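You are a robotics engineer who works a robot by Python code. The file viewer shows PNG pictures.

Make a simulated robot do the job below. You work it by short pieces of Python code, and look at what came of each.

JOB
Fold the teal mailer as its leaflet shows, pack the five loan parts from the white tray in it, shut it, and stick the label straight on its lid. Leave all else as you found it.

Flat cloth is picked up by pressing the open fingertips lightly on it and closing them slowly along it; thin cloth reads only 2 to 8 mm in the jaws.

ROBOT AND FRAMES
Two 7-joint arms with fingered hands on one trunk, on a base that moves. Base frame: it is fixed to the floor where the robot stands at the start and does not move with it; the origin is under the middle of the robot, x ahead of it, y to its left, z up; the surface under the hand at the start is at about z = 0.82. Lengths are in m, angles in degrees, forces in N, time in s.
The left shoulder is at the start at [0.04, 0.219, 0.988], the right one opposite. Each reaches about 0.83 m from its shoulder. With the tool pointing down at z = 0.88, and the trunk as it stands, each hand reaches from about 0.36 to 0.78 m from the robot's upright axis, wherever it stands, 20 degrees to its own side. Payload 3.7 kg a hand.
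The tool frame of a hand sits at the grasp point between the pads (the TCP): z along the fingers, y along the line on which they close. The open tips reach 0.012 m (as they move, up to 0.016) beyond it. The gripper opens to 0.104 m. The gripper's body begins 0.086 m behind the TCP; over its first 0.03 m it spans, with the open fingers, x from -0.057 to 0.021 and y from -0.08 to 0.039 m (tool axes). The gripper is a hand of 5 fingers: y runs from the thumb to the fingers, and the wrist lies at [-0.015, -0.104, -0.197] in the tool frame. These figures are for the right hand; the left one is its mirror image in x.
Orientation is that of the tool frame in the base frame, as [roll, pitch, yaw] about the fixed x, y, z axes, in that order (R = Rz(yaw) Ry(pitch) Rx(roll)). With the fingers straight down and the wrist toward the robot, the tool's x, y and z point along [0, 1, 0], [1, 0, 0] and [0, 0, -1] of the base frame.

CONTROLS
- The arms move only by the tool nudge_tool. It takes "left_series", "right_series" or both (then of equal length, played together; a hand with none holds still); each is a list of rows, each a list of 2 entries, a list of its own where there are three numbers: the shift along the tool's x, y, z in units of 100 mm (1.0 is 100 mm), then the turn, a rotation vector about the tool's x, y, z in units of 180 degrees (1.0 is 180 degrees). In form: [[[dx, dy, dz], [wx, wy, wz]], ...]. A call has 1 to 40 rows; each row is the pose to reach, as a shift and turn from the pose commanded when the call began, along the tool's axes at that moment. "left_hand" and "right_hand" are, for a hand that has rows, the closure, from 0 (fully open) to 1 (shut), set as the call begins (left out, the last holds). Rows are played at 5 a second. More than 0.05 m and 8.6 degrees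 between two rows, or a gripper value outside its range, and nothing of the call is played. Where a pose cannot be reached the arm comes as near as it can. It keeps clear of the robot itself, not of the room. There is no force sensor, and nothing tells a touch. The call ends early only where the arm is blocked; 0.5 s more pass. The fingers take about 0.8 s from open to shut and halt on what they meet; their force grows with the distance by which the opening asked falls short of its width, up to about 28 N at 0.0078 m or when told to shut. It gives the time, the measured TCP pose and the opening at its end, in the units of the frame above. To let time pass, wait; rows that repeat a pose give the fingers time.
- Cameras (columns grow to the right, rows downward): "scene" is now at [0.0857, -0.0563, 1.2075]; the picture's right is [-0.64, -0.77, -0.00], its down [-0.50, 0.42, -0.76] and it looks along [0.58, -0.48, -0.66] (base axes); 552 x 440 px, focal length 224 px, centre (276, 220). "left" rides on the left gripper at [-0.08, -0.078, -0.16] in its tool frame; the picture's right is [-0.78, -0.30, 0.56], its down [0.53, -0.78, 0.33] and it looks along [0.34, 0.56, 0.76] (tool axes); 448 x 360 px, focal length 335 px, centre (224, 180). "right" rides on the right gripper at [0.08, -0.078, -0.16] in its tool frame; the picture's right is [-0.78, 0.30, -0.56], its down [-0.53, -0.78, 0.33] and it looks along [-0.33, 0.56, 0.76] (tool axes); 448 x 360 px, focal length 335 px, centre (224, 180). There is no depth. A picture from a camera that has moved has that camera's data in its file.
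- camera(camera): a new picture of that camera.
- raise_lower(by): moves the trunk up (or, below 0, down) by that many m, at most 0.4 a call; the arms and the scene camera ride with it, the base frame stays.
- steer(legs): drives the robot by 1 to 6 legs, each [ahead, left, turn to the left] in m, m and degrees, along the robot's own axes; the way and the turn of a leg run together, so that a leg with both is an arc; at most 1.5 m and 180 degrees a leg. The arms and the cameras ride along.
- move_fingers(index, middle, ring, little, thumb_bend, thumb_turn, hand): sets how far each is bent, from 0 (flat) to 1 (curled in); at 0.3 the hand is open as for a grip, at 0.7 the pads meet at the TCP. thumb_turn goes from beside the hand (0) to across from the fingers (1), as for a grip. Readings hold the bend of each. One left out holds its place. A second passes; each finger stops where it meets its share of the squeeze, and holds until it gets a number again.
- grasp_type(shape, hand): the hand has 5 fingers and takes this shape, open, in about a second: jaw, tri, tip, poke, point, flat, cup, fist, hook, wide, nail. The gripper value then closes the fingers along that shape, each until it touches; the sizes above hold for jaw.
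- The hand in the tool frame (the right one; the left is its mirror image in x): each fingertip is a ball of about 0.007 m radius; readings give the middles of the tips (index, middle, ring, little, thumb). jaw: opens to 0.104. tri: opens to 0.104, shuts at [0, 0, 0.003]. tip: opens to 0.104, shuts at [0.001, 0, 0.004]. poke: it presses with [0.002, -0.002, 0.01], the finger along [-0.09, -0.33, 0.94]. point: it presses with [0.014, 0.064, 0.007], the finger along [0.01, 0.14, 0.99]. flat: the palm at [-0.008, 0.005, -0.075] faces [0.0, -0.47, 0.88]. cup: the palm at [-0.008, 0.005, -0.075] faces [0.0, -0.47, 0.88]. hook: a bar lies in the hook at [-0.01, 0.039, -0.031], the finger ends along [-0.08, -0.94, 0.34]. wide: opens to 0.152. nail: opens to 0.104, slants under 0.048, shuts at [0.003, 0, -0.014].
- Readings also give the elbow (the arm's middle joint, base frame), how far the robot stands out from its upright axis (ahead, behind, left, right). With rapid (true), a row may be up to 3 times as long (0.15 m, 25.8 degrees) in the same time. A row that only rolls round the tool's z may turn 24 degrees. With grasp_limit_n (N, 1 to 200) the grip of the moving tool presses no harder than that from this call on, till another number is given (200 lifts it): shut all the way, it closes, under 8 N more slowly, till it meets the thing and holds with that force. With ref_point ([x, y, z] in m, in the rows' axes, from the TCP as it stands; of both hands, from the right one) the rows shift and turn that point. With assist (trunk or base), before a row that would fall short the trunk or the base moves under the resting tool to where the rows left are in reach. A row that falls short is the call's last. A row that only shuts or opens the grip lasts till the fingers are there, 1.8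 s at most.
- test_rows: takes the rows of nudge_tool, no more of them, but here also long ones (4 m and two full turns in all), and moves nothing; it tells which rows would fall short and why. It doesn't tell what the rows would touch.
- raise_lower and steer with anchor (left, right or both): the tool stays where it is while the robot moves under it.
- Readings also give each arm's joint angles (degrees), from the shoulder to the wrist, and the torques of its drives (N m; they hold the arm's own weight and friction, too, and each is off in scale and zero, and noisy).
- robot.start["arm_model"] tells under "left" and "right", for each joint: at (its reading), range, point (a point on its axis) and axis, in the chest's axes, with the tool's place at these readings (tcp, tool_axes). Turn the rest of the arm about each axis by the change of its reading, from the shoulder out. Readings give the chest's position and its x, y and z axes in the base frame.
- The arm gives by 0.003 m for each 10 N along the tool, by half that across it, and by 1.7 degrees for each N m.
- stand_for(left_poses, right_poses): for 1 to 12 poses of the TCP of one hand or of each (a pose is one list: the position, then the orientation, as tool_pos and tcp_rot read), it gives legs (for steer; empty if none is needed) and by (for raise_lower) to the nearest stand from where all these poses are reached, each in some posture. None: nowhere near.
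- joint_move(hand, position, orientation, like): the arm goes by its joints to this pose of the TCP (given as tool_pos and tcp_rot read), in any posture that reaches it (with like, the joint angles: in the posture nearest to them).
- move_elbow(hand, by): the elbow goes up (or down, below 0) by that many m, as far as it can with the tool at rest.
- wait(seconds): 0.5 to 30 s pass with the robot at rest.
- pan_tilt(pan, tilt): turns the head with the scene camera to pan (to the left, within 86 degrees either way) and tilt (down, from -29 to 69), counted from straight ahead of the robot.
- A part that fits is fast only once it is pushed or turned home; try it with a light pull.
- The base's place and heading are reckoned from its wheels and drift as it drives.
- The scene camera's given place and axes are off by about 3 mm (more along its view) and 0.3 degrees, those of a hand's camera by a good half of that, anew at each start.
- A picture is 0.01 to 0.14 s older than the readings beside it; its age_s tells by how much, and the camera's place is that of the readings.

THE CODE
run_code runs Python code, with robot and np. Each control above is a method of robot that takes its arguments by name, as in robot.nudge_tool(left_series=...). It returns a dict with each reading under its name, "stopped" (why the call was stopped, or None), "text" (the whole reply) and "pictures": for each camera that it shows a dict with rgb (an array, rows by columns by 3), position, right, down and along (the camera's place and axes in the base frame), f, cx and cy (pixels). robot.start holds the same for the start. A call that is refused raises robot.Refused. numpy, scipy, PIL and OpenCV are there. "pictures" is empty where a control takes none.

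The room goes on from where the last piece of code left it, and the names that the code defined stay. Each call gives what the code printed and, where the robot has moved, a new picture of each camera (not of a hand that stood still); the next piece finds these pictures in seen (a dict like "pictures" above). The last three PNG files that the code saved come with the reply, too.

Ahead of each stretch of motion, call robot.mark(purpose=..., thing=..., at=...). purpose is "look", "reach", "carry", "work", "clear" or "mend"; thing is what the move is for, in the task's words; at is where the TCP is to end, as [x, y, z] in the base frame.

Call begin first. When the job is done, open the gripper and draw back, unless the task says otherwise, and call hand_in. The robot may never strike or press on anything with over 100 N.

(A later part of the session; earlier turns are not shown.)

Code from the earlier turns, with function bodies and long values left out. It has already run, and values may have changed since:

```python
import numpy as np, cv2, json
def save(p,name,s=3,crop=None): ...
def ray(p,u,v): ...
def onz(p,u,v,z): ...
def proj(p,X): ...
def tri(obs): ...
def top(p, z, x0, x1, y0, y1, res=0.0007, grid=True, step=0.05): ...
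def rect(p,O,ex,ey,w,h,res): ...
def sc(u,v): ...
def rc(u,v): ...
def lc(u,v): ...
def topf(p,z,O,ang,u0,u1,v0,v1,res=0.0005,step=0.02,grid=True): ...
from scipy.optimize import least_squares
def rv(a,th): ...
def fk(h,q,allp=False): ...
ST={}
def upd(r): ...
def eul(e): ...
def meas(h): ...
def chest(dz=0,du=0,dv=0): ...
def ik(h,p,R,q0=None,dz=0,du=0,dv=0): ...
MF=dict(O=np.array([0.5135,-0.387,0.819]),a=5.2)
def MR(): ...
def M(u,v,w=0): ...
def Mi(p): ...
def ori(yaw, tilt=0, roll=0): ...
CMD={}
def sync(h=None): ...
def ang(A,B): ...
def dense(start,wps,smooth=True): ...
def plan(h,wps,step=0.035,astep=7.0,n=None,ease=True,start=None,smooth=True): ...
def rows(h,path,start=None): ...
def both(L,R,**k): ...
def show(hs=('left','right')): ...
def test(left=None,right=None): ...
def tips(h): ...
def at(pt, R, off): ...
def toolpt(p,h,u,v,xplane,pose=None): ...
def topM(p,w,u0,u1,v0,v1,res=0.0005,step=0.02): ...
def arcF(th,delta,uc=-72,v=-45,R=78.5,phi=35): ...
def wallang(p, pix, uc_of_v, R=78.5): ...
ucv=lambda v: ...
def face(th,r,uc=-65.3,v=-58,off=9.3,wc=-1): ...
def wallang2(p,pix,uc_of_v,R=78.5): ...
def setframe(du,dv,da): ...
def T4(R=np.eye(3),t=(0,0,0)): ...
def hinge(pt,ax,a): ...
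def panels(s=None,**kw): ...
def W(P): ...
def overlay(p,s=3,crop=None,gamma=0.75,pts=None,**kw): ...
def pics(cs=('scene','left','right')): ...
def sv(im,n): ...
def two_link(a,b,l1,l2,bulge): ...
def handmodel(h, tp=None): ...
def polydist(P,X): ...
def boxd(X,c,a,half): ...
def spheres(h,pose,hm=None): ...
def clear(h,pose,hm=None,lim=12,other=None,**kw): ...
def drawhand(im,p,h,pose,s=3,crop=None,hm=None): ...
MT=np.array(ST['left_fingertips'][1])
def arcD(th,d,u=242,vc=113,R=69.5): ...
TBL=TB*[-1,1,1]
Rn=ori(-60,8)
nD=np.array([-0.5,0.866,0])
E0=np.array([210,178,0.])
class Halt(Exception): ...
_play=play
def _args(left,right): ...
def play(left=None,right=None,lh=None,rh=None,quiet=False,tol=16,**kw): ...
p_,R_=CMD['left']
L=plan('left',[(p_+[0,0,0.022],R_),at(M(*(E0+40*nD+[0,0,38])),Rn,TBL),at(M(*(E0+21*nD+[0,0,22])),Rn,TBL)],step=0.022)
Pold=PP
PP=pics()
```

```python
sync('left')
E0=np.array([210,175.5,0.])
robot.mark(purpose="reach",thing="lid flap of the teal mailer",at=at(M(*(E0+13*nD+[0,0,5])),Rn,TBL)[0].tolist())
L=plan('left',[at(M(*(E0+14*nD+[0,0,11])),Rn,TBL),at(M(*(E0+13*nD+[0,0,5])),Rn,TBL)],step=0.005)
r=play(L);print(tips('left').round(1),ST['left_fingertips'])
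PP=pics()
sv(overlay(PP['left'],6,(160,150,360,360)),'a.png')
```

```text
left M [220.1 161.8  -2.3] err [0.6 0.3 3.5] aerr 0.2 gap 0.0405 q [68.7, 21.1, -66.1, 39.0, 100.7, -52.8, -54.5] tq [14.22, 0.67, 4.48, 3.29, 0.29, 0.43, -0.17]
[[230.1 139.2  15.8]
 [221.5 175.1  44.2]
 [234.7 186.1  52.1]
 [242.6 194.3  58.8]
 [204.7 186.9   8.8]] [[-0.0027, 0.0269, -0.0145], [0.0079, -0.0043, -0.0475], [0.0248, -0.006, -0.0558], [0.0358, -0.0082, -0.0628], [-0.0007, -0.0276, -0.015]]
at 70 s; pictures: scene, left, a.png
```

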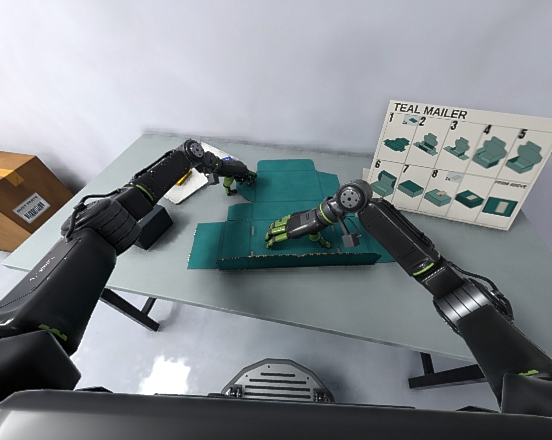

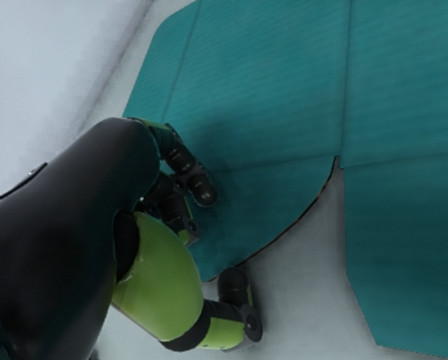

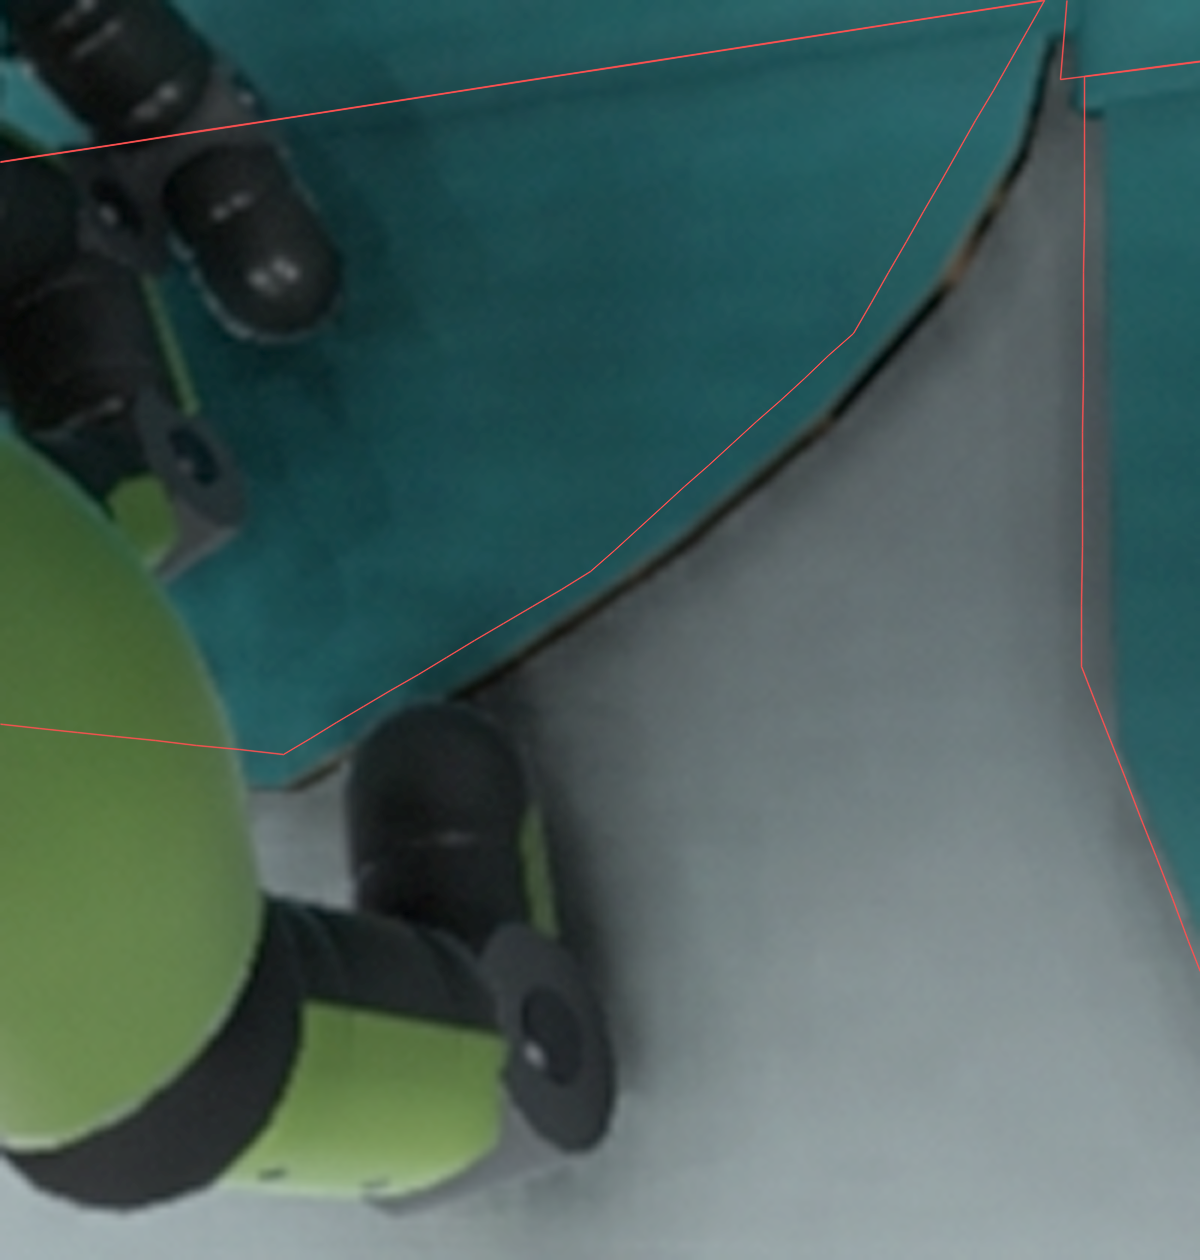

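```python
def arcD(th,d):
    t=np.radians(th);e=np.array([210,115+60.5*np.cos(t),60.5*np.sin(t)]);n=np.array([-0.5,0.866*np.cos(t),0.866*np.sin(t)])
    return M(*(e+6.5*nD+[0,0,7.5]-d*n))
pb=plan('left',[at(M(*(E0+1.5*nD+[0,0,6])),Rn,TBL)],step=0.004,ease=False)
pc=[at(arcD(th,d),Rn,TBL) for th,d in[(1.5,5.8),(4,6.6),(7,7.4),(11,8.2),(15,8.9),(20,9.5),(26,10),(32,10.2),(38,10.2),(44,10)]]
robot.mark(purpose="work",thing="lid flap of the teal mailer",at=pc[-1][0].tolist())
r=play(pb+pc);print(tips('left').round(1),ST['left_fingertips'])
PP=pics()
sv(overlay(PP['scene'],6,(140,110,420,300),dL=42),'a.png');sv(overlay(PP['left'],dL=42),'c.png')
```

```text
left M [227.9 133.4  32. ] err [ 0.2  0.7 -0.8] aerr 0.2 gap 0.0406 q [72.4, 18.6, -66.4, 39.3, 98.3, -54.3, -49.3] tq [16.19, 1.1, 5.68, 3.63, 0.56, 0.55, -0.17]
[[237.9 110.8  50.1]
 [229.3 146.8  78.4]
 [242.5 157.7  86.4]
 [250.4 166.   93. ]
 [211.1 158.2  42.6]] [[-0.0027, 0.0269, -0.0145], [0.0079, -0.0043, -0.0475], [0.0248, -0.006, -0.0558], [0.0358, -0.0082, -0.0628], [-0.002, -0.0281, -0.0147]]
at 74 s; pictures: scene, left, a.png, c.png
```

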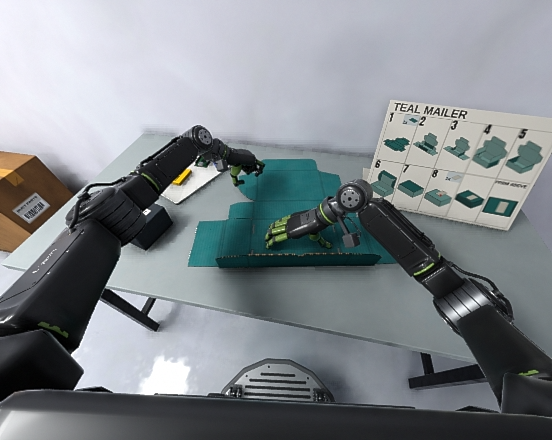

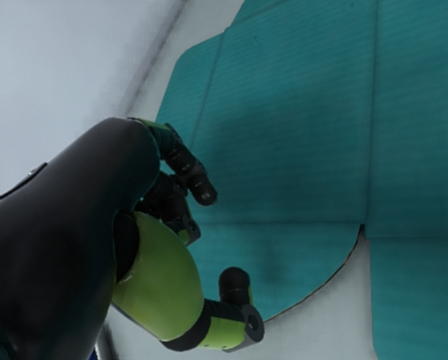

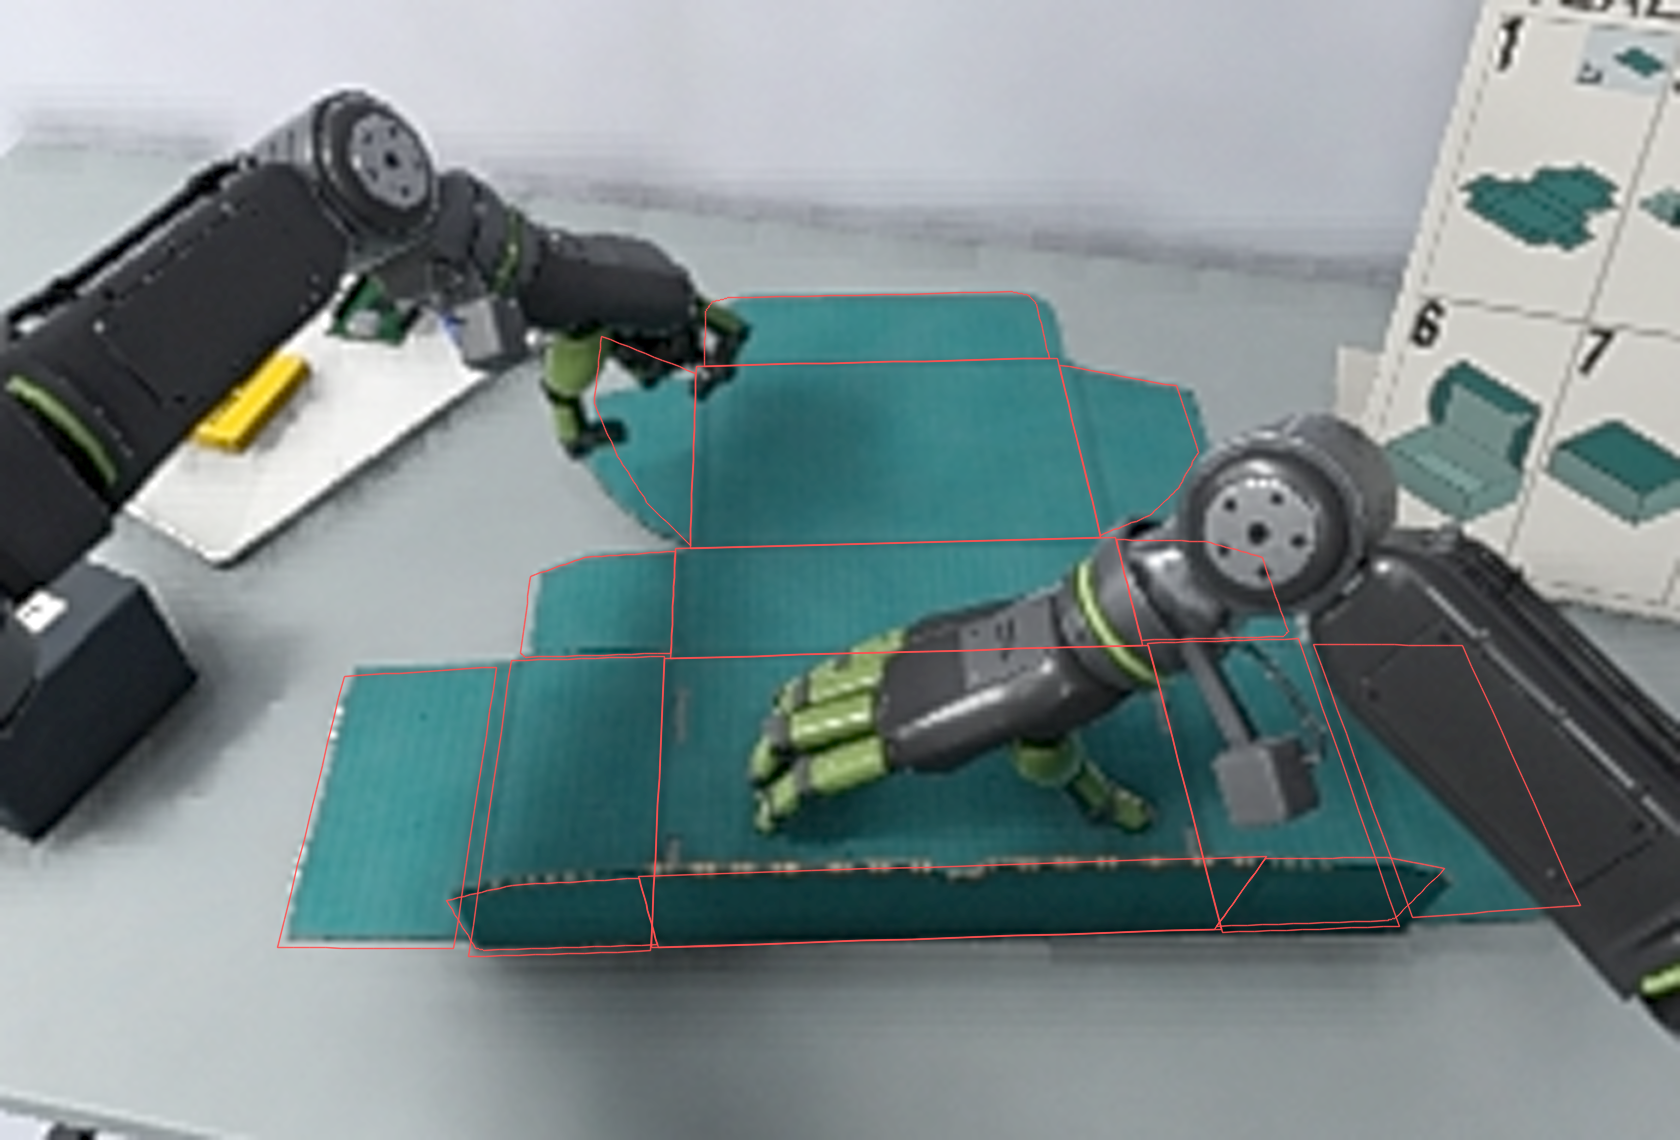

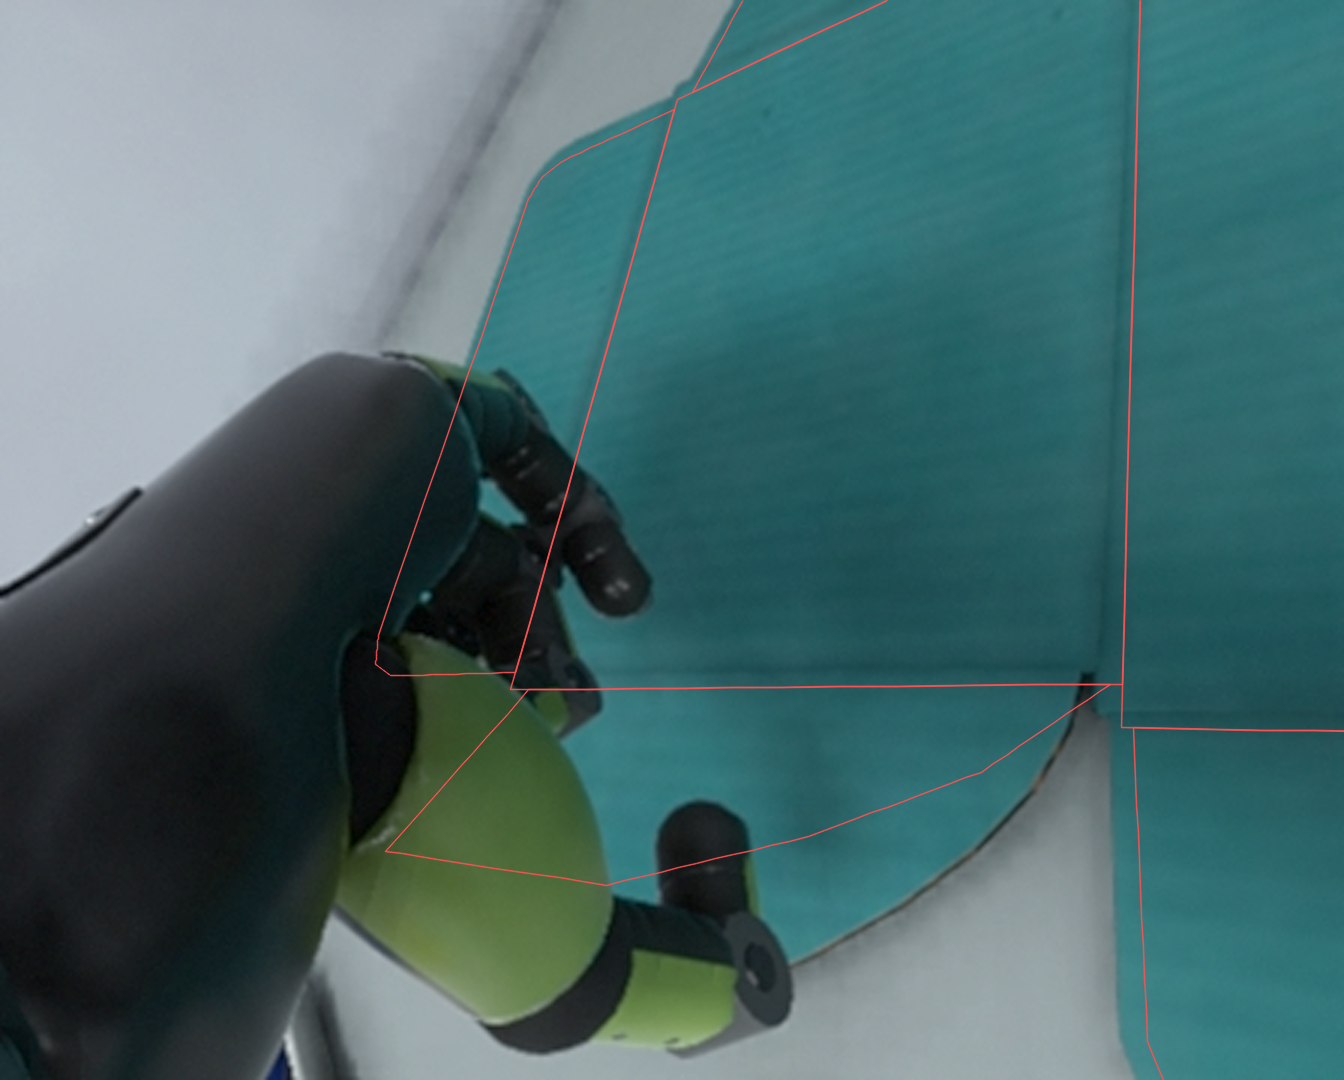

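```python
def raym(p,u,v):
    o,d=ray(p,u,v);return Mi(o),MR().T@d
def fitframe(obs,apply=True):
    # obs: (pic,u,v,kind,data): kind 'p' point (u,v,w) ; 'u' line u=const at w ; 'v' line v=const at w
    def f(x):
        out=[]
        for p,u,v,k,dat in obs:
            o,d=raym(p,u,v);w=dat[-1];X=o+d*(w-o[2])/d[2];Y=rv([0,0,1],-x[2])@(X-[x[0],x[1],0])
            wt=0.5 if p['f']<300 else 1
            if k=='p': out+=list((Y[:2]-dat[:2])*wt)
            elif k=='u': out.append((Y[0]-dat[0])*wt)
            else: out.append((Y[1]-dat[0])*wt)
        return np.array(out)
    s=least_squares(f,[0,0,0.]);print('fit',s.x.round(2),'res',f(s.x).round(1))
    if apply: setframe(*s.x)
pl=PP['left'];ps=PP['scene']
fitframe([(pl,620/3,671/3,'v',(113,2.7)),(pl,1060/3,668/3,'v',(113,2.7)),(pl,1300/3,712/3,'v',(121,2.7)),(pl,1128/3,30/3,'u',(160,2.7)),(pl,1103/3,640/3,'u',(160,2.7)),(pl,650/3,160/3,'u',(319,2.7)),(pl,590/3,380/3,'u',(319,2.7)),
 (ps,140+291/6,110+939/6,'p',(-75.5,285,2.7)),(ps,140+357/6,110+668/6,'p',(75.5,285,2.7))])
for a in(0,5,10,15):
    P=[]
    for u,v in[(792,964),(950,868),(1040,775)]:
        o,d=raym(pl,u/3,v/3);n=np.array([0,-np.sin(np.radians(a)),np.cos(np.radians(a))]);X=o+d*((np.array([0,113,2.7])-o)@n)/(d@n);P.append((round(X[0]),round(113+np.hypot(X[1]-113,X[2]-2.7),1)))
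    print(a,P)
sv(topM(pl,2.7,120,340,80,260,res=0.00025,step=0.01),'a.png')
```

```text
fit [ 2.75 -3.52  0.  ] res [-0.6  0.9  1.  -0.6  0.3  0.7 -0.7  0.1 -1.1  0.6 -1.4]
0 [(215, np.float64(172.3)), (185, np.float64(151.5)), (170, np.float64(133.9))]
5 [(212, np.float64(172.8)), (184, np.float64(152.3)), (170, np.float64(134.5))]
10 [(208, np.float64(173.7)), (182, np.float64(153.3)), (169, np.float64(135.3))]
15 [(205, np.float64(175.2)), (180, np.float64(154.8)), (168, np.float64(136.3))]
at 74 s; pictures: a.png
```

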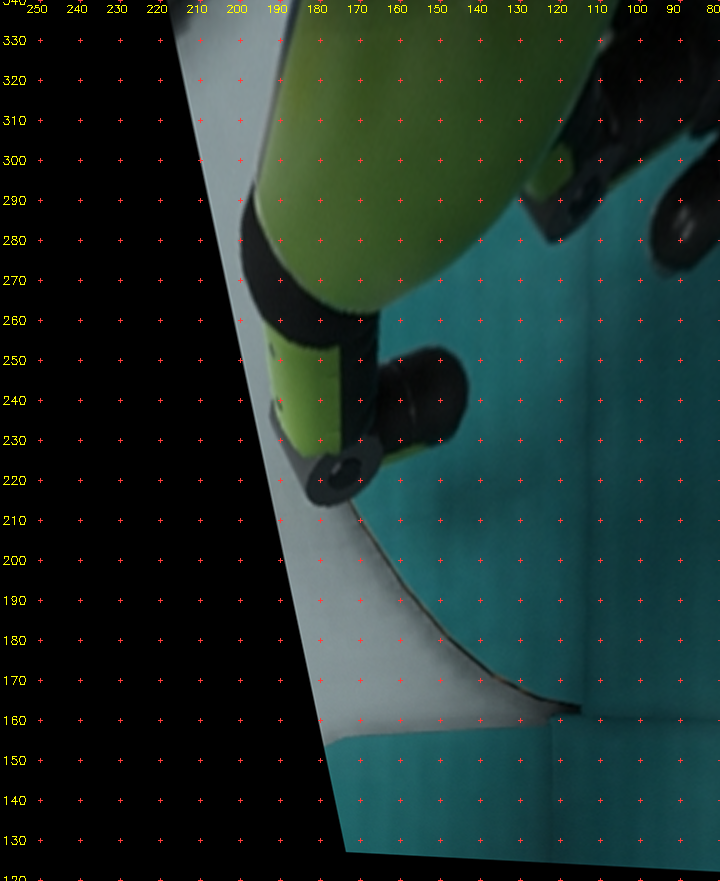

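```python
E0=np.array([212,173.5,0.])
def arcD(th,d):
    t=np.radians(th);e=np.array([212,113+60.5*np.cos(t),1.4+60.5*np.sin(t)]);n=np.array([-0.5,0.866*np.cos(t),0.866*np.sin(t)])
    return M(*(e+7.8*nD+[0,0,0.5]-d*n))
pa=plan('left',[at(M(*(E0+13*nD+[0,0,26])),Rn,TBL),at(M(*(E0+14*nD+[0,0,7])),Rn,TBL)],step=0.011)
pb=plan('left',[at(M(*(E0+3.5*nD+[0,0,7])),Rn,TBL)],step=0.005,ease=False,start=pa[-1])
pc=[at(arcD(th,d),Rn,TBL) for th,d in[(8,5),(11,5.7),(15,6.4),(20,7),(26,7.4),(32,7.4),(39,7),(46,6)]]
robot.mark(purpose="work",thing="lid flap of the teal mailer",at=pc[-1][0].tolist())
r=play(pa+pb+pc);print(tips('left').round(1),ST['left_fingertips'])
PP=pics()
sv(overlay(PP['scene'],6,(140,110,420,300),dL=42),'a.png');sv(overlay(PP['left'],dL=42),'c.png')
```

```text
left M [226.9 133.3  30.8] err [-0.2  0.3 -0.1] aerr 0.2 gap 0.0406 q [73.1, 17.6, -68.2, 37.3, 100.4, -53.8, -50.4] tq [16.63, 1.63, 5.41, 4.09, 0.49, 0.53, -0.11]
[[236.9 110.6  48.9]
 [228.3 146.6  77.2]
 [241.5 157.6  85.2]
 [249.5 165.8  91.8]
 [210.1 158.1  41.5]] [[-0.0027, 0.0269, -0.0145], [0.0079, -0.0043, -0.0475], [0.0248, -0.006, -0.0558], [0.0358, -0.0082, -0.0628], [-0.002, -0.0281, -0.0147]]
at 78 s; pictures: scene, left, a.png, c.png
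```

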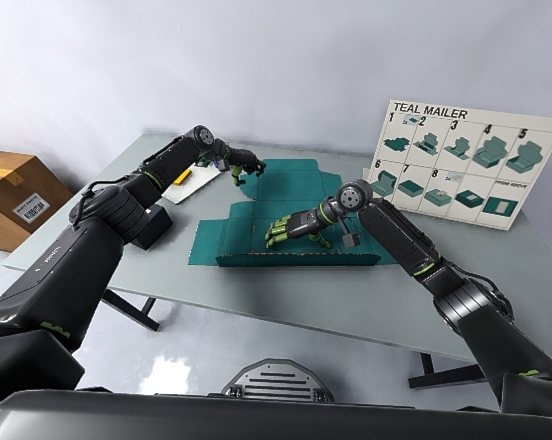

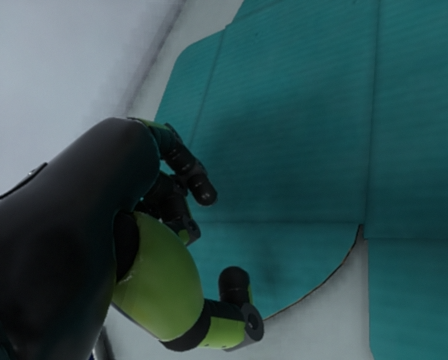

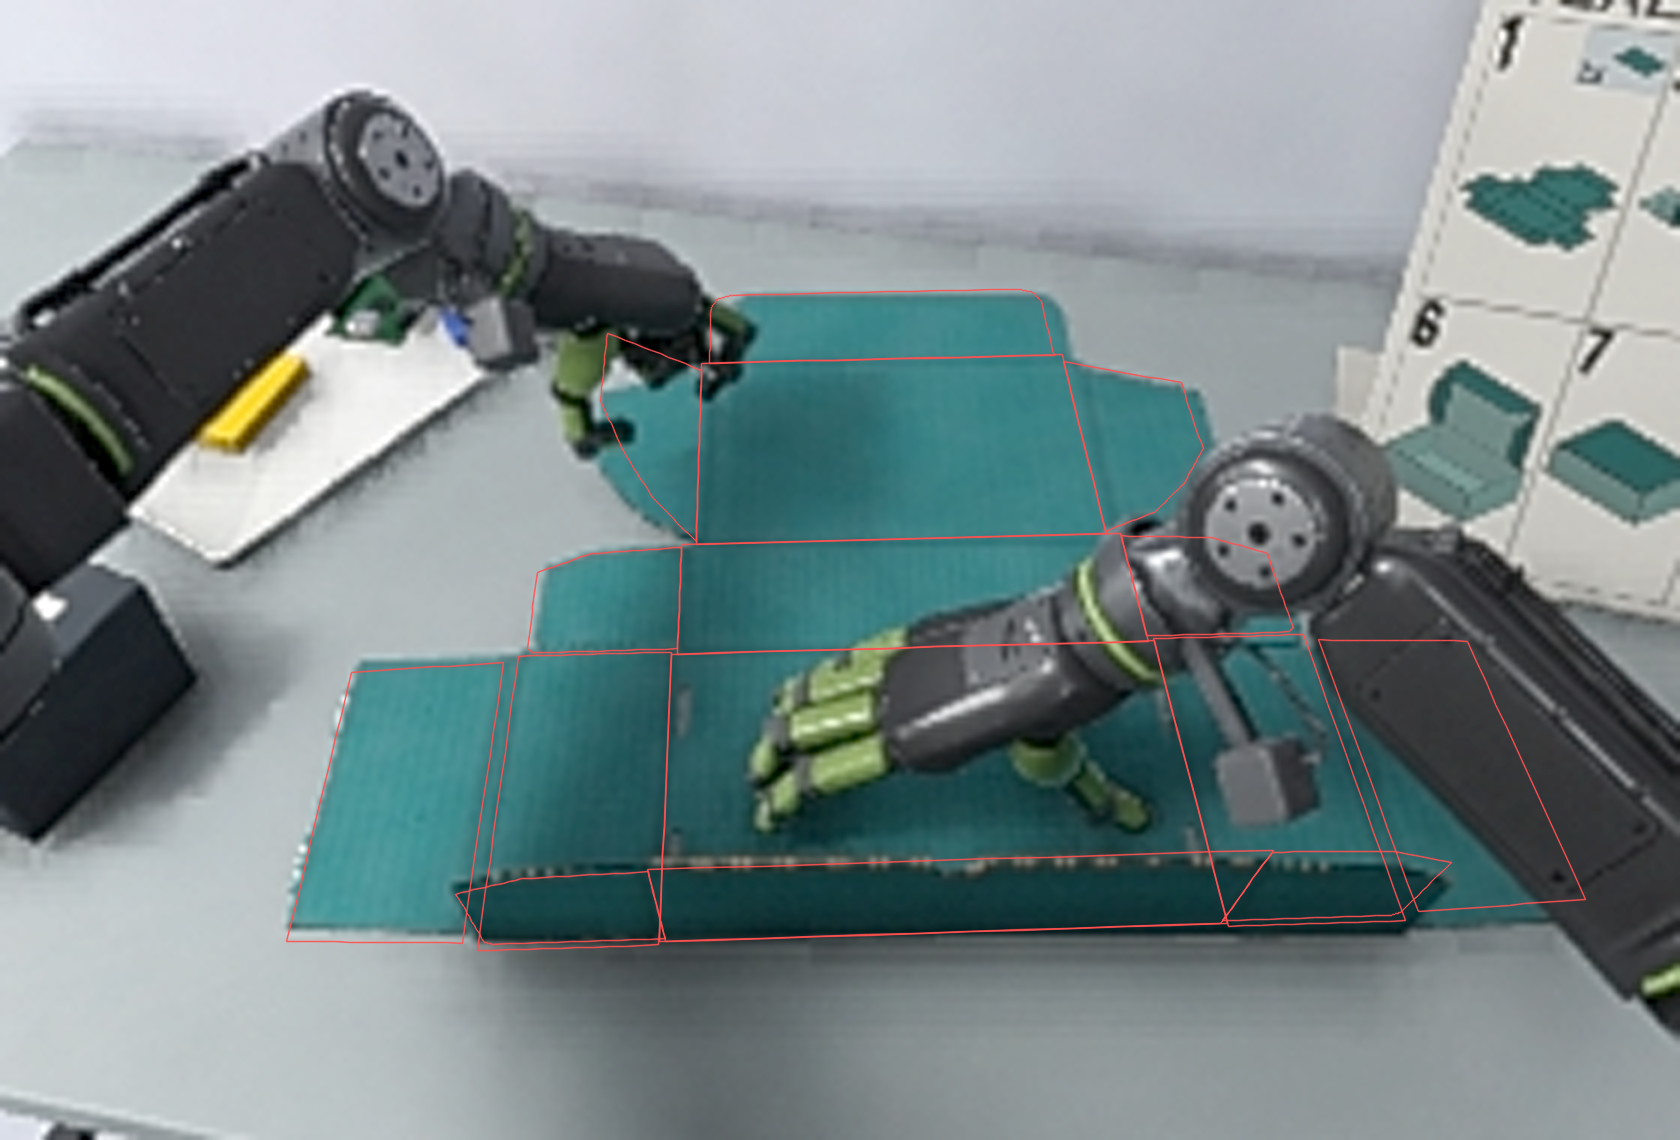

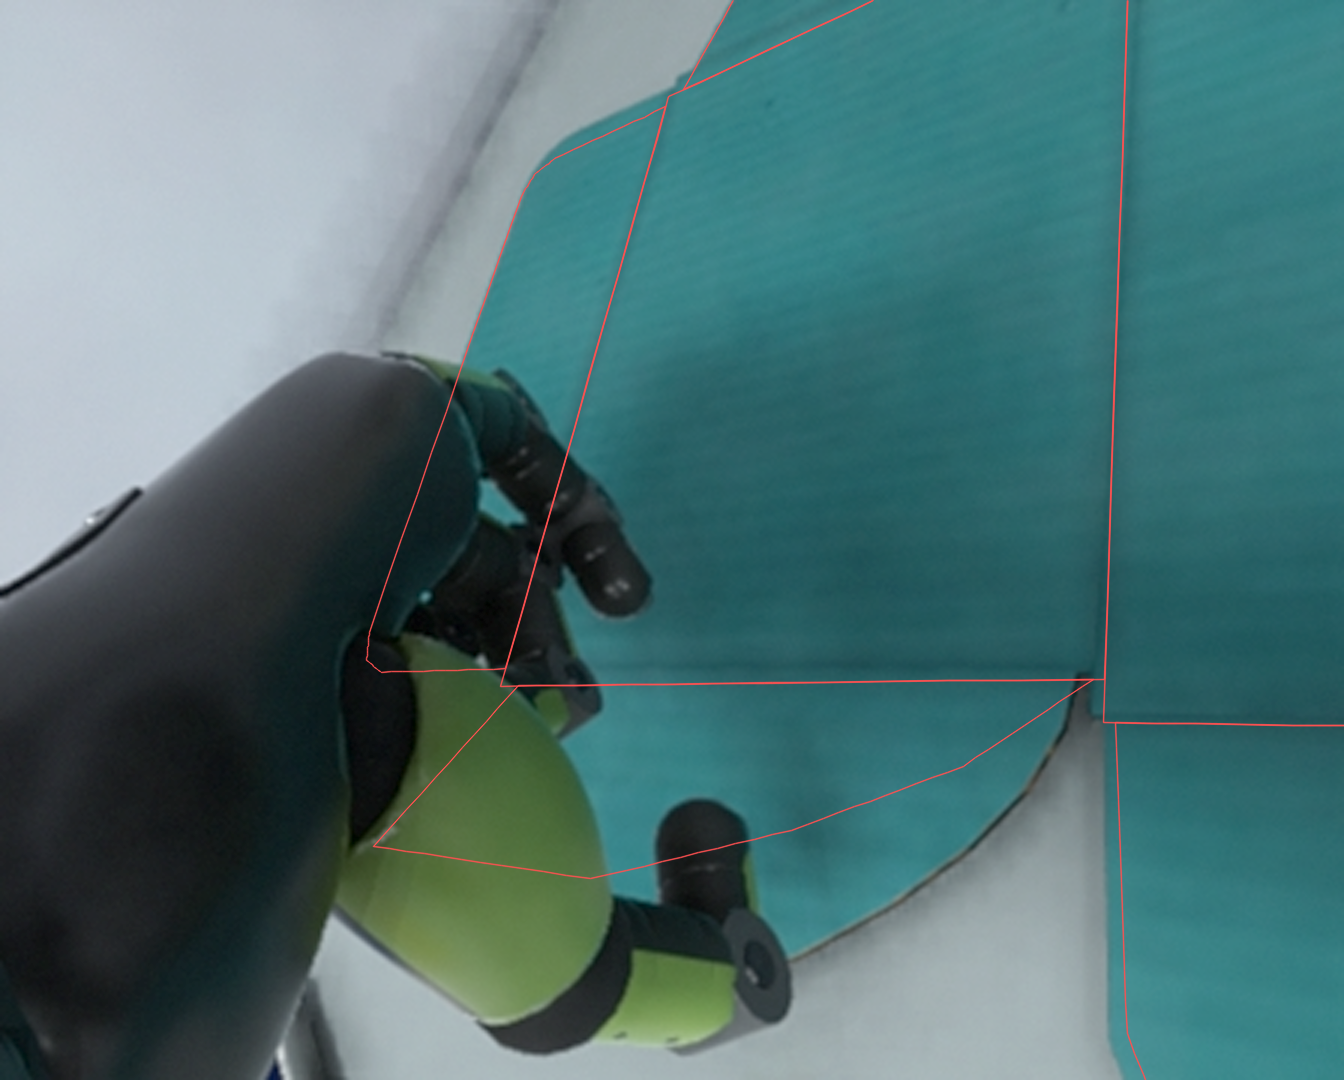

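```python
pl=PP['left'];ps=PP['scene']
def darkline(p,a,b,n=8,half=9):
    # sub-pixel points on the darkest ridge near the segment a-b (pixels)
    g=cv2.GaussianBlur(p['rgb'][...,1].astype(np.float32),(0,0),0.7);a=np.array(a,float);b=np.array(b,float);e=(b-a)/np.linalg.norm(b-a);nn=np.array([-e[1],e[0]]);out=[]
    for t in np.linspace(0,1,n):
        c=a+(b-a)*t;s=np.arange(-half,half,0.1);pr=0
        for k in range(-3,4):
            q=(c+e*k+s[:,None]*nn-0.5).astype(np.float32);pr=pr+cv2.remap(g,q[None,:,0],q[None,:,1],cv2.INTER_LINEAR)[0]
        pr=pr-np.polyval(np.polyfit(s,pr,1),s);out.append(c+s[np.argmin(pr)]*nn)
    return out
obs=[(pl,*q,'v',(113,2.7)) for q in darkline(pl,(215,222),(345,223),5,5)]+[(pl,*q,'u',(160,2.7)) for q in darkline(pl,(376,15),(367,205),5,5)]+[(pl,*q,'u',(319,2.7)) for q in darkline(pl,(220,45),(197,125),3,5)]+[(pl,*q,'v',(121,2.7)) for q in darkline(pl,(385,239),(440,240),2,5)]
fitframe(obs)
for a in(0,4,8,12):
    P=[]
    for u,v in darkline(pl,(270,316),(318,288),4,5)+darkline(pl,(330,278),(348,255),2,5):
        o,d=raym(pl,u,v);n=np.array([0,-np.sin(np.radians(a)),np.cos(np.radians(a))]);X=o+d*((np.array([0,113,1.4])-o)@n)/(d@n);P.append((round(float(X[0]),1),round(float(113+np.hypot(X[1]-113,X[2]-1.4)),1)))
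    print(a,P)
sv(topM(pl,2.7,120,340,80,260,res=0.00025,step=0.01),'a.png')
sv(overlay(ps,12,(215,150,300,215)),'b.png')
```

```text
fit [-1.57  2.47 -1.44] res [-0.3 -0.3 -0.5  0.1 -0.   0.7 -0.  -0.1 -0.2 -0.2  0.4 -0.3 -0.3  0.5
  0.5]
0 [(208.1, 169.3), (199.0, 163.0), (190.5, 156.5), (182.7, 149.7), (177.0, 143.6), (168.1, 130.8)]
4 [(205.8, 169.7), (197.2, 163.4), (189.0, 157.0), (181.6, 150.2), (176.1, 144.1), (167.6, 131.2)]
8 [(203.5, 170.3), (195.2, 164.1), (187.5, 157.7), (180.4, 150.9), (175.2, 144.8), (167.2, 131.7)]
12 [(201.1, 171.2), (193.3, 165.1), (185.9, 158.7), (179.2, 151.8), (174.2, 145.7), (166.7, 132.3)]
at 78 s; pictures: a.png, b.png
```

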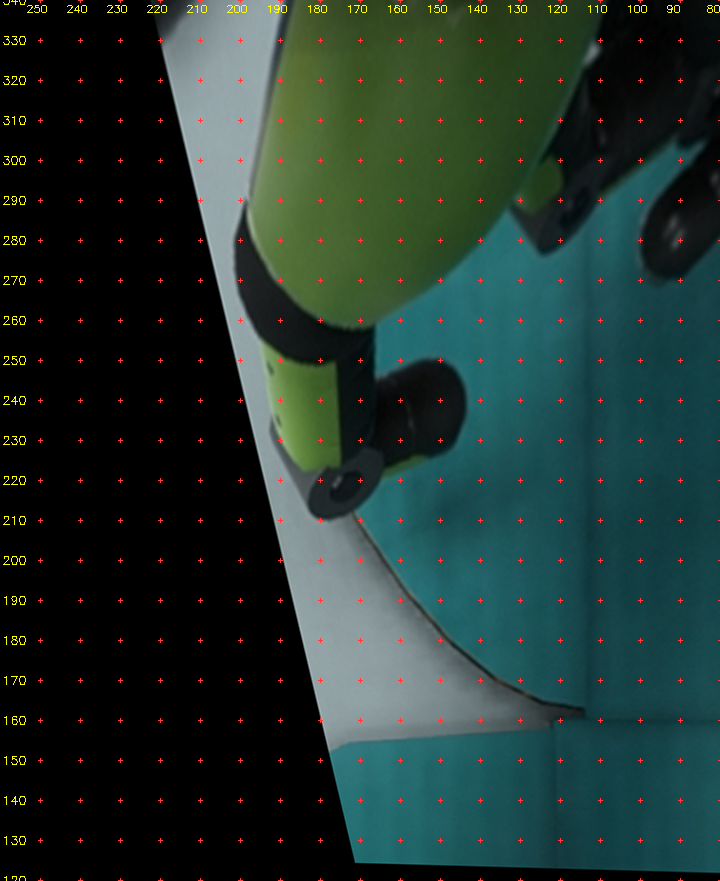

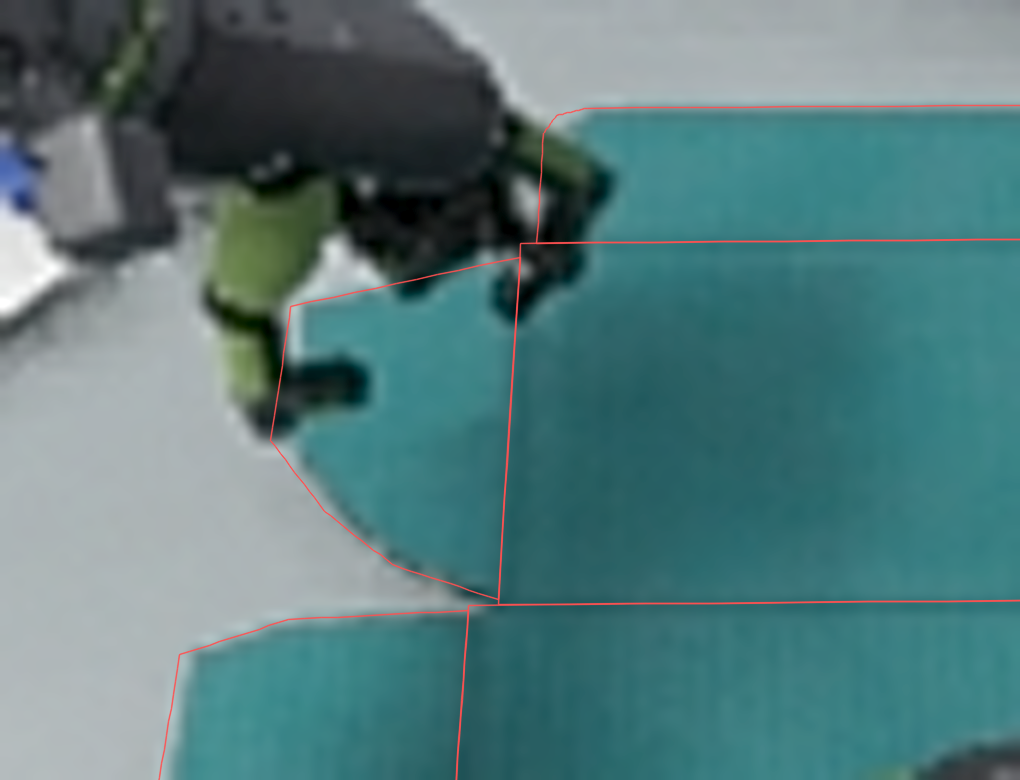

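```python
print(MF)
FLAT=[[-0.0118,0.0973,-0.0247],[0.0108,0.1064,-0.02],[0.034,0.0961,-0.0245],[0.0552,0.0756,-0.0363],[-0.0856,-0.0622,-0.0395]]
hmF=handmodel('left',FLAT);IT=np.array(FLAT[0])
Mk=dict(O=MF['O'].copy(),a=MF['a'])
qL=ST['left_joint angles'];qR=ST['right_joint angles']
for sh in[(0,0,0),(-40,10,4)]:
    MF.update(O=Mk['O'].copy(),a=Mk['a']);setframe(*sh);print(sh)
    for pt,o in[((178,205,22),(-85,3)),((176,98,22),(-90,3)),((150,98,75),(-92,0)),((92,98,70),(-100,0)),((30,98,42),(-95,-5))]:
        po=at(M(*pt),ori(*o),IT);q,e,ea=ik('left',*po,qL);print(' L',pt,q.round(0),round(e,1),[s for s in clear('left',po,hmF,15).split(', ') if 'disp' in s or 'tray' in s or 'table' in s])
    for yw in(0,15):
        q,e,ea=ik('right',M(-89,80,58),ori(yw,0),qR);print(' R',yw,q.round(0),round(e,1))
MF.update(O=Mk['O'].copy(),a=Mk['a'])
pr=PP['right'];sv(overlay(pr,3),'a.png');sv(overlay(ps,6,(140,110,420,300)),'b.png')
```

```text
{'O': array([ 0.48437116, -0.41258306,  0.82      ]), 'a': np.float64(7.90673242766044)}
(0, 0, 0)
 L (178, 205, 22) [  76.   19.  -70.    8.  113.  -82. -101.] 7.7 ['mid-table 11', 'th-disp 15']
 L (176, 98, 22) [ 76.   9. -72.   8. 113. -78. -97.] 8.1 ['mid-table 11']
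 L (150, 98, 75) [ 78.  18. -68.  30. 105. -83. -82.] 0.0 []
 L (92, 98, 70) [ 74.  27. -69.  50. 107. -83. -79.] 0.0 []
 L (30, 98, 42) [ 70.  41. -74.  80. 102. -72. -59.] 0.0 []
 R 0 [  19.  -13.  -46.  121.  -23. -114.   31.] 0.0
 R 15 [  40.    7.  -59.  124.   13. -110.   51.] 0.0
(-40, 10, 4)
 L (178, 205, 22) [ 65.  42. -64.  50. 110. -75. -80.] 0.0 ['mid-table 11', 'th-disp -25']
 L (176, 98, 22) [ 67.  30. -67.  49. 107. -72. -75.] 0.0 ['mid-table 11']
 L (150, 98, 75) [ 72.  36. -69.  63. 106. -75. -65.] 0.0 []
 L (92, 98, 70) [ 70.  41. -70.  74. 107. -76. -67.] 0.0 []
 L (30, 98, 42) [ 68.  51. -75.  97.  99. -67. -49.] 0.0 []
 R 0 [  63.    9.  -84.  128.   30. -114.   93.] 0.0
 R 15 [  44.   10.  -68.  131.   18. -111.   60.] 0.0
at 78 s; pictures: a.png, b.png
```

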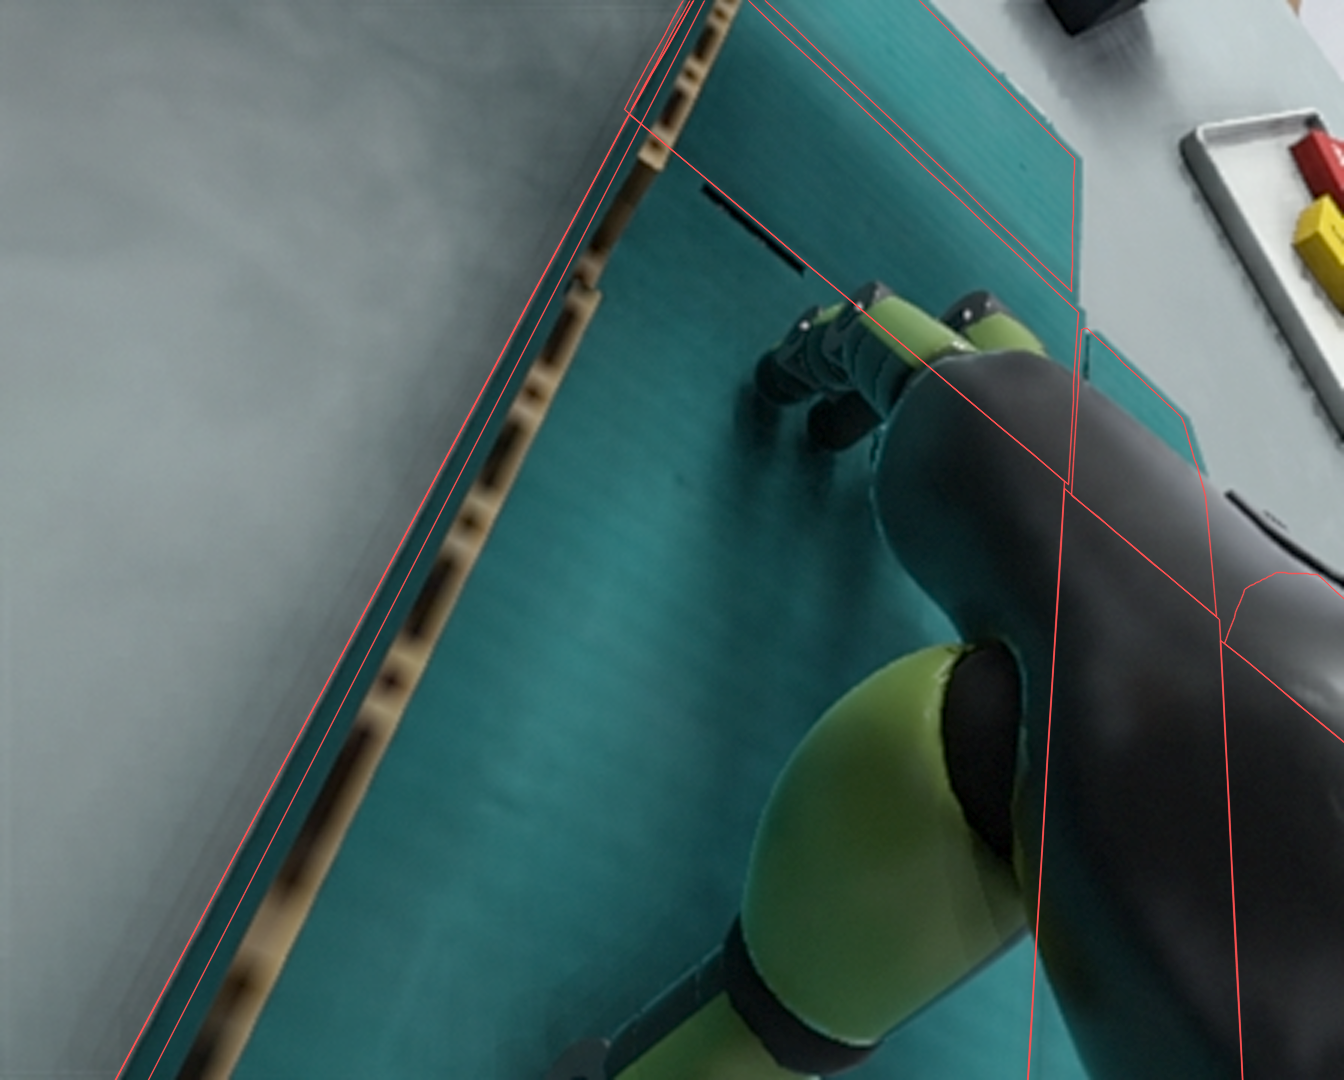

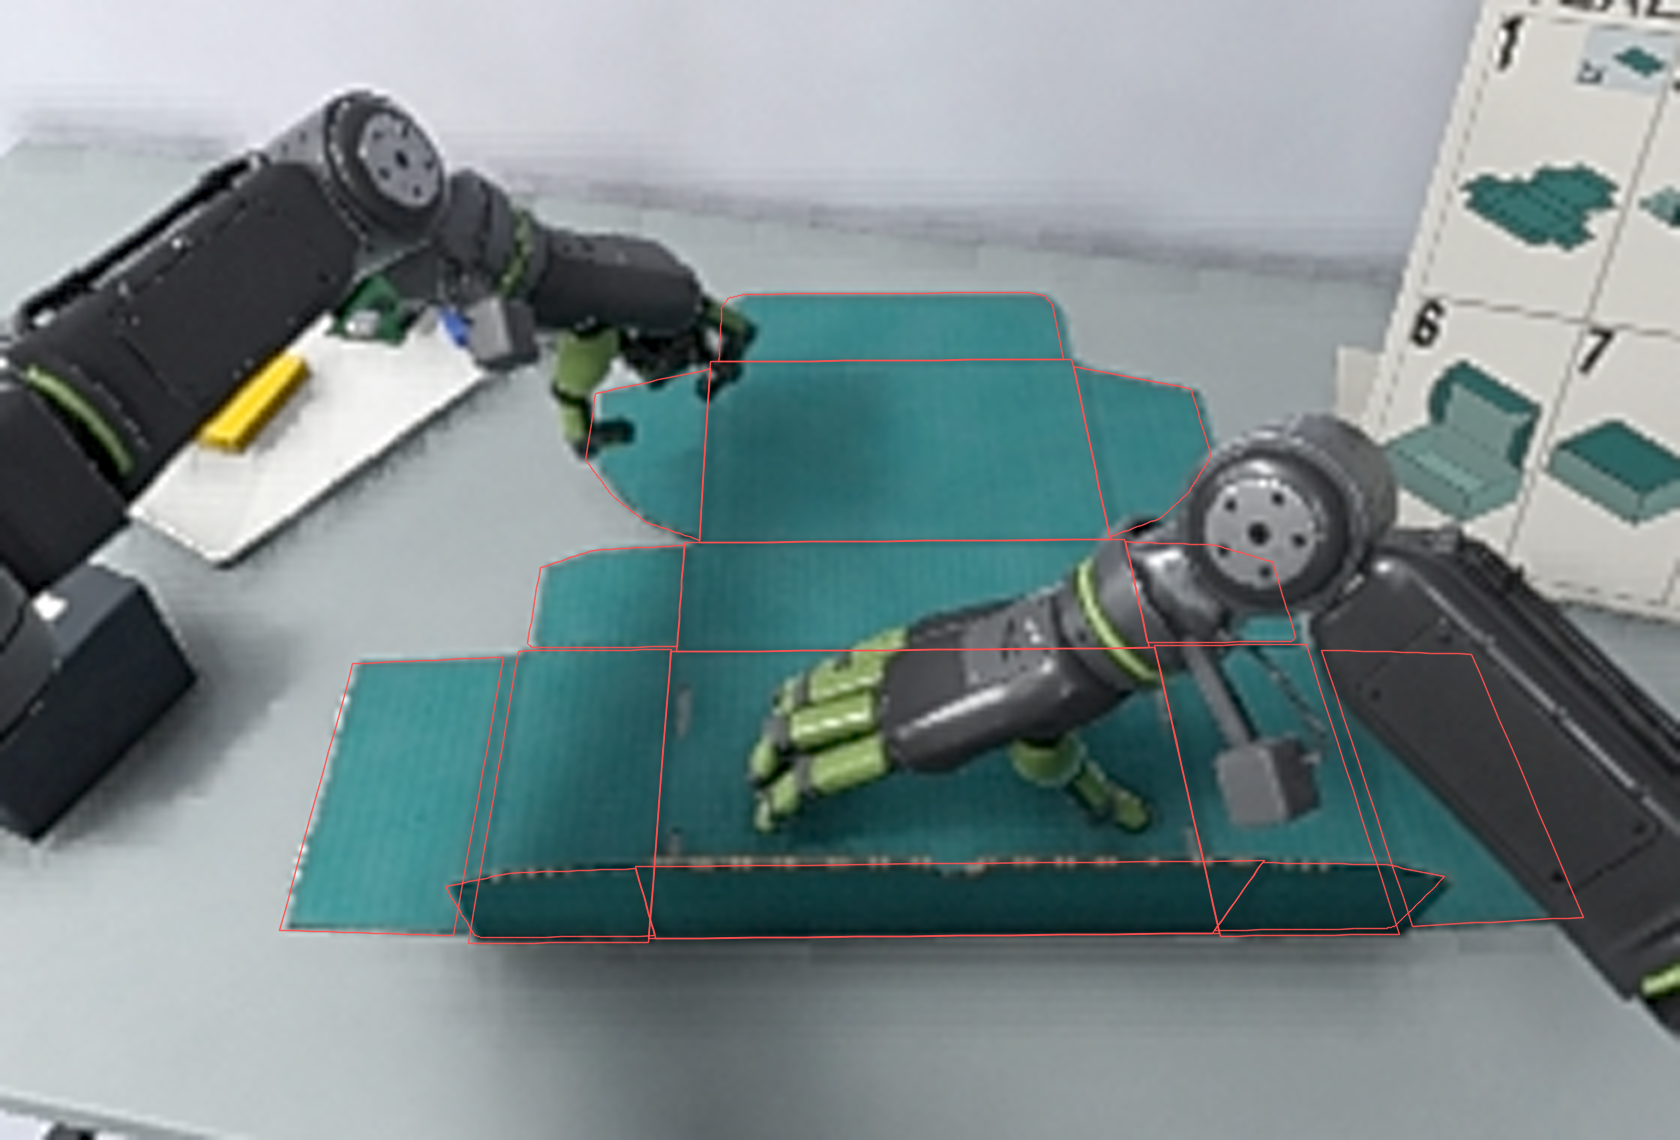

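```python
for sh in[(-28,-8,0),(-30,-15,0)]:
    MF.update(O=Mk['O'].copy(),a=Mk['a']);setframe(*sh);print(sh)
    for pt,o in[((178,194,20),(-88,2)),((176,98,20),(-90,2)),((150,98,75),(-92,0)),((92,98,70),(-100,0)),((30,98,42),(-95,-5))]:
        po=at(M(*pt),ori(*o),IT);q,e,ea=ik('left',*po,qL);print(' L',pt,q.round(0),round(e,1),[s for s in clear('left',po,hmF,25).split(', ') if 'disp' in s or 'tray' in s or 'table' in s])
MF.update(O=Mk['O'].copy(),a=Mk['a'])
print(ori(0,0,10).round(2))
Rg=ori(0,8,-8)
for ro in(8,-8):
  for pt in[(-87,50,105),(-87,50,58)]:
    q,e,ea=ik('right',M(*pt),ori(0,8,ro),qR);print(' R',ro,q.round(0),round(e,1))
```

```text
(-28, -8, 0)
 L (178, 194, 20) [ 73.  23. -65.  20. 107. -83. -95.] 0.0 ['idx-table 14', 'mid-table 9', 'ring-table 13', 'lit-table 24', 'th-table 21', 'th-disp 8']
 L (176, 98, 20) [ 72.  17. -67.  28. 106. -77. -85.] 0.0 ['idx-table 14', 'mid-table 9', 'ring-table 13', 'lit-table 24', 'th-table 21']
 L (150, 98, 75) [ 75.  26. -69.  49. 106. -79. -73.] 0.0 []
 L (92, 98, 70) [ 73.  32. -72.  63. 108. -79. -73.] 0.0 []
 L (30, 98, 42) [ 69.  44. -75.  89. 100. -70. -54.] 0.0 []
(-30, -15, 0)
 L (178, 194, 20) [ 72.  24. -65.  25. 107. -82. -93.] 0.0 ['idx-table 14', 'mid-table 9', 'ring-table 13', 'lit-table 24', 'th-table 21', 'th-disp 14']
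 L (176, 98, 20) [ 72.  18. -67.  31. 105. -76. -84.] 0.0 ['idx-table 14', 'mid-table 9', 'ring-table 13', 'lit-table 24', 'th-table 21']
 L (150, 98, 75) [ 75.  26. -69.  50. 105. -78. -71.] 0.0 []
 L (92, 98, 70) [ 73.  32. -72.  64. 108. -78. -72.] 0.0 []
 L (30, 98, 42) [ 69.  43. -76.  89. 100. -69. -53.] 0.0 []
[[-0.14  0.99 -0.02]
 [ 0.98  0.14  0.17]
 [ 0.17  0.   -0.98]]
 R 8 [  49.   15.  -64.  134.   14. -114.   75.] 0.0
 R 8 [  15.   -0.  -45.  132.  -15. -104.   39.] 0.0
 R -8 [  83.   10.  -91.  126.   41. -114.  101.] 0.0
 R -8 [  18.   -7.  -52.  124.  -31. -113.   30.] 0.0
at 78 s; pictures: none, as the robot has not moved
```

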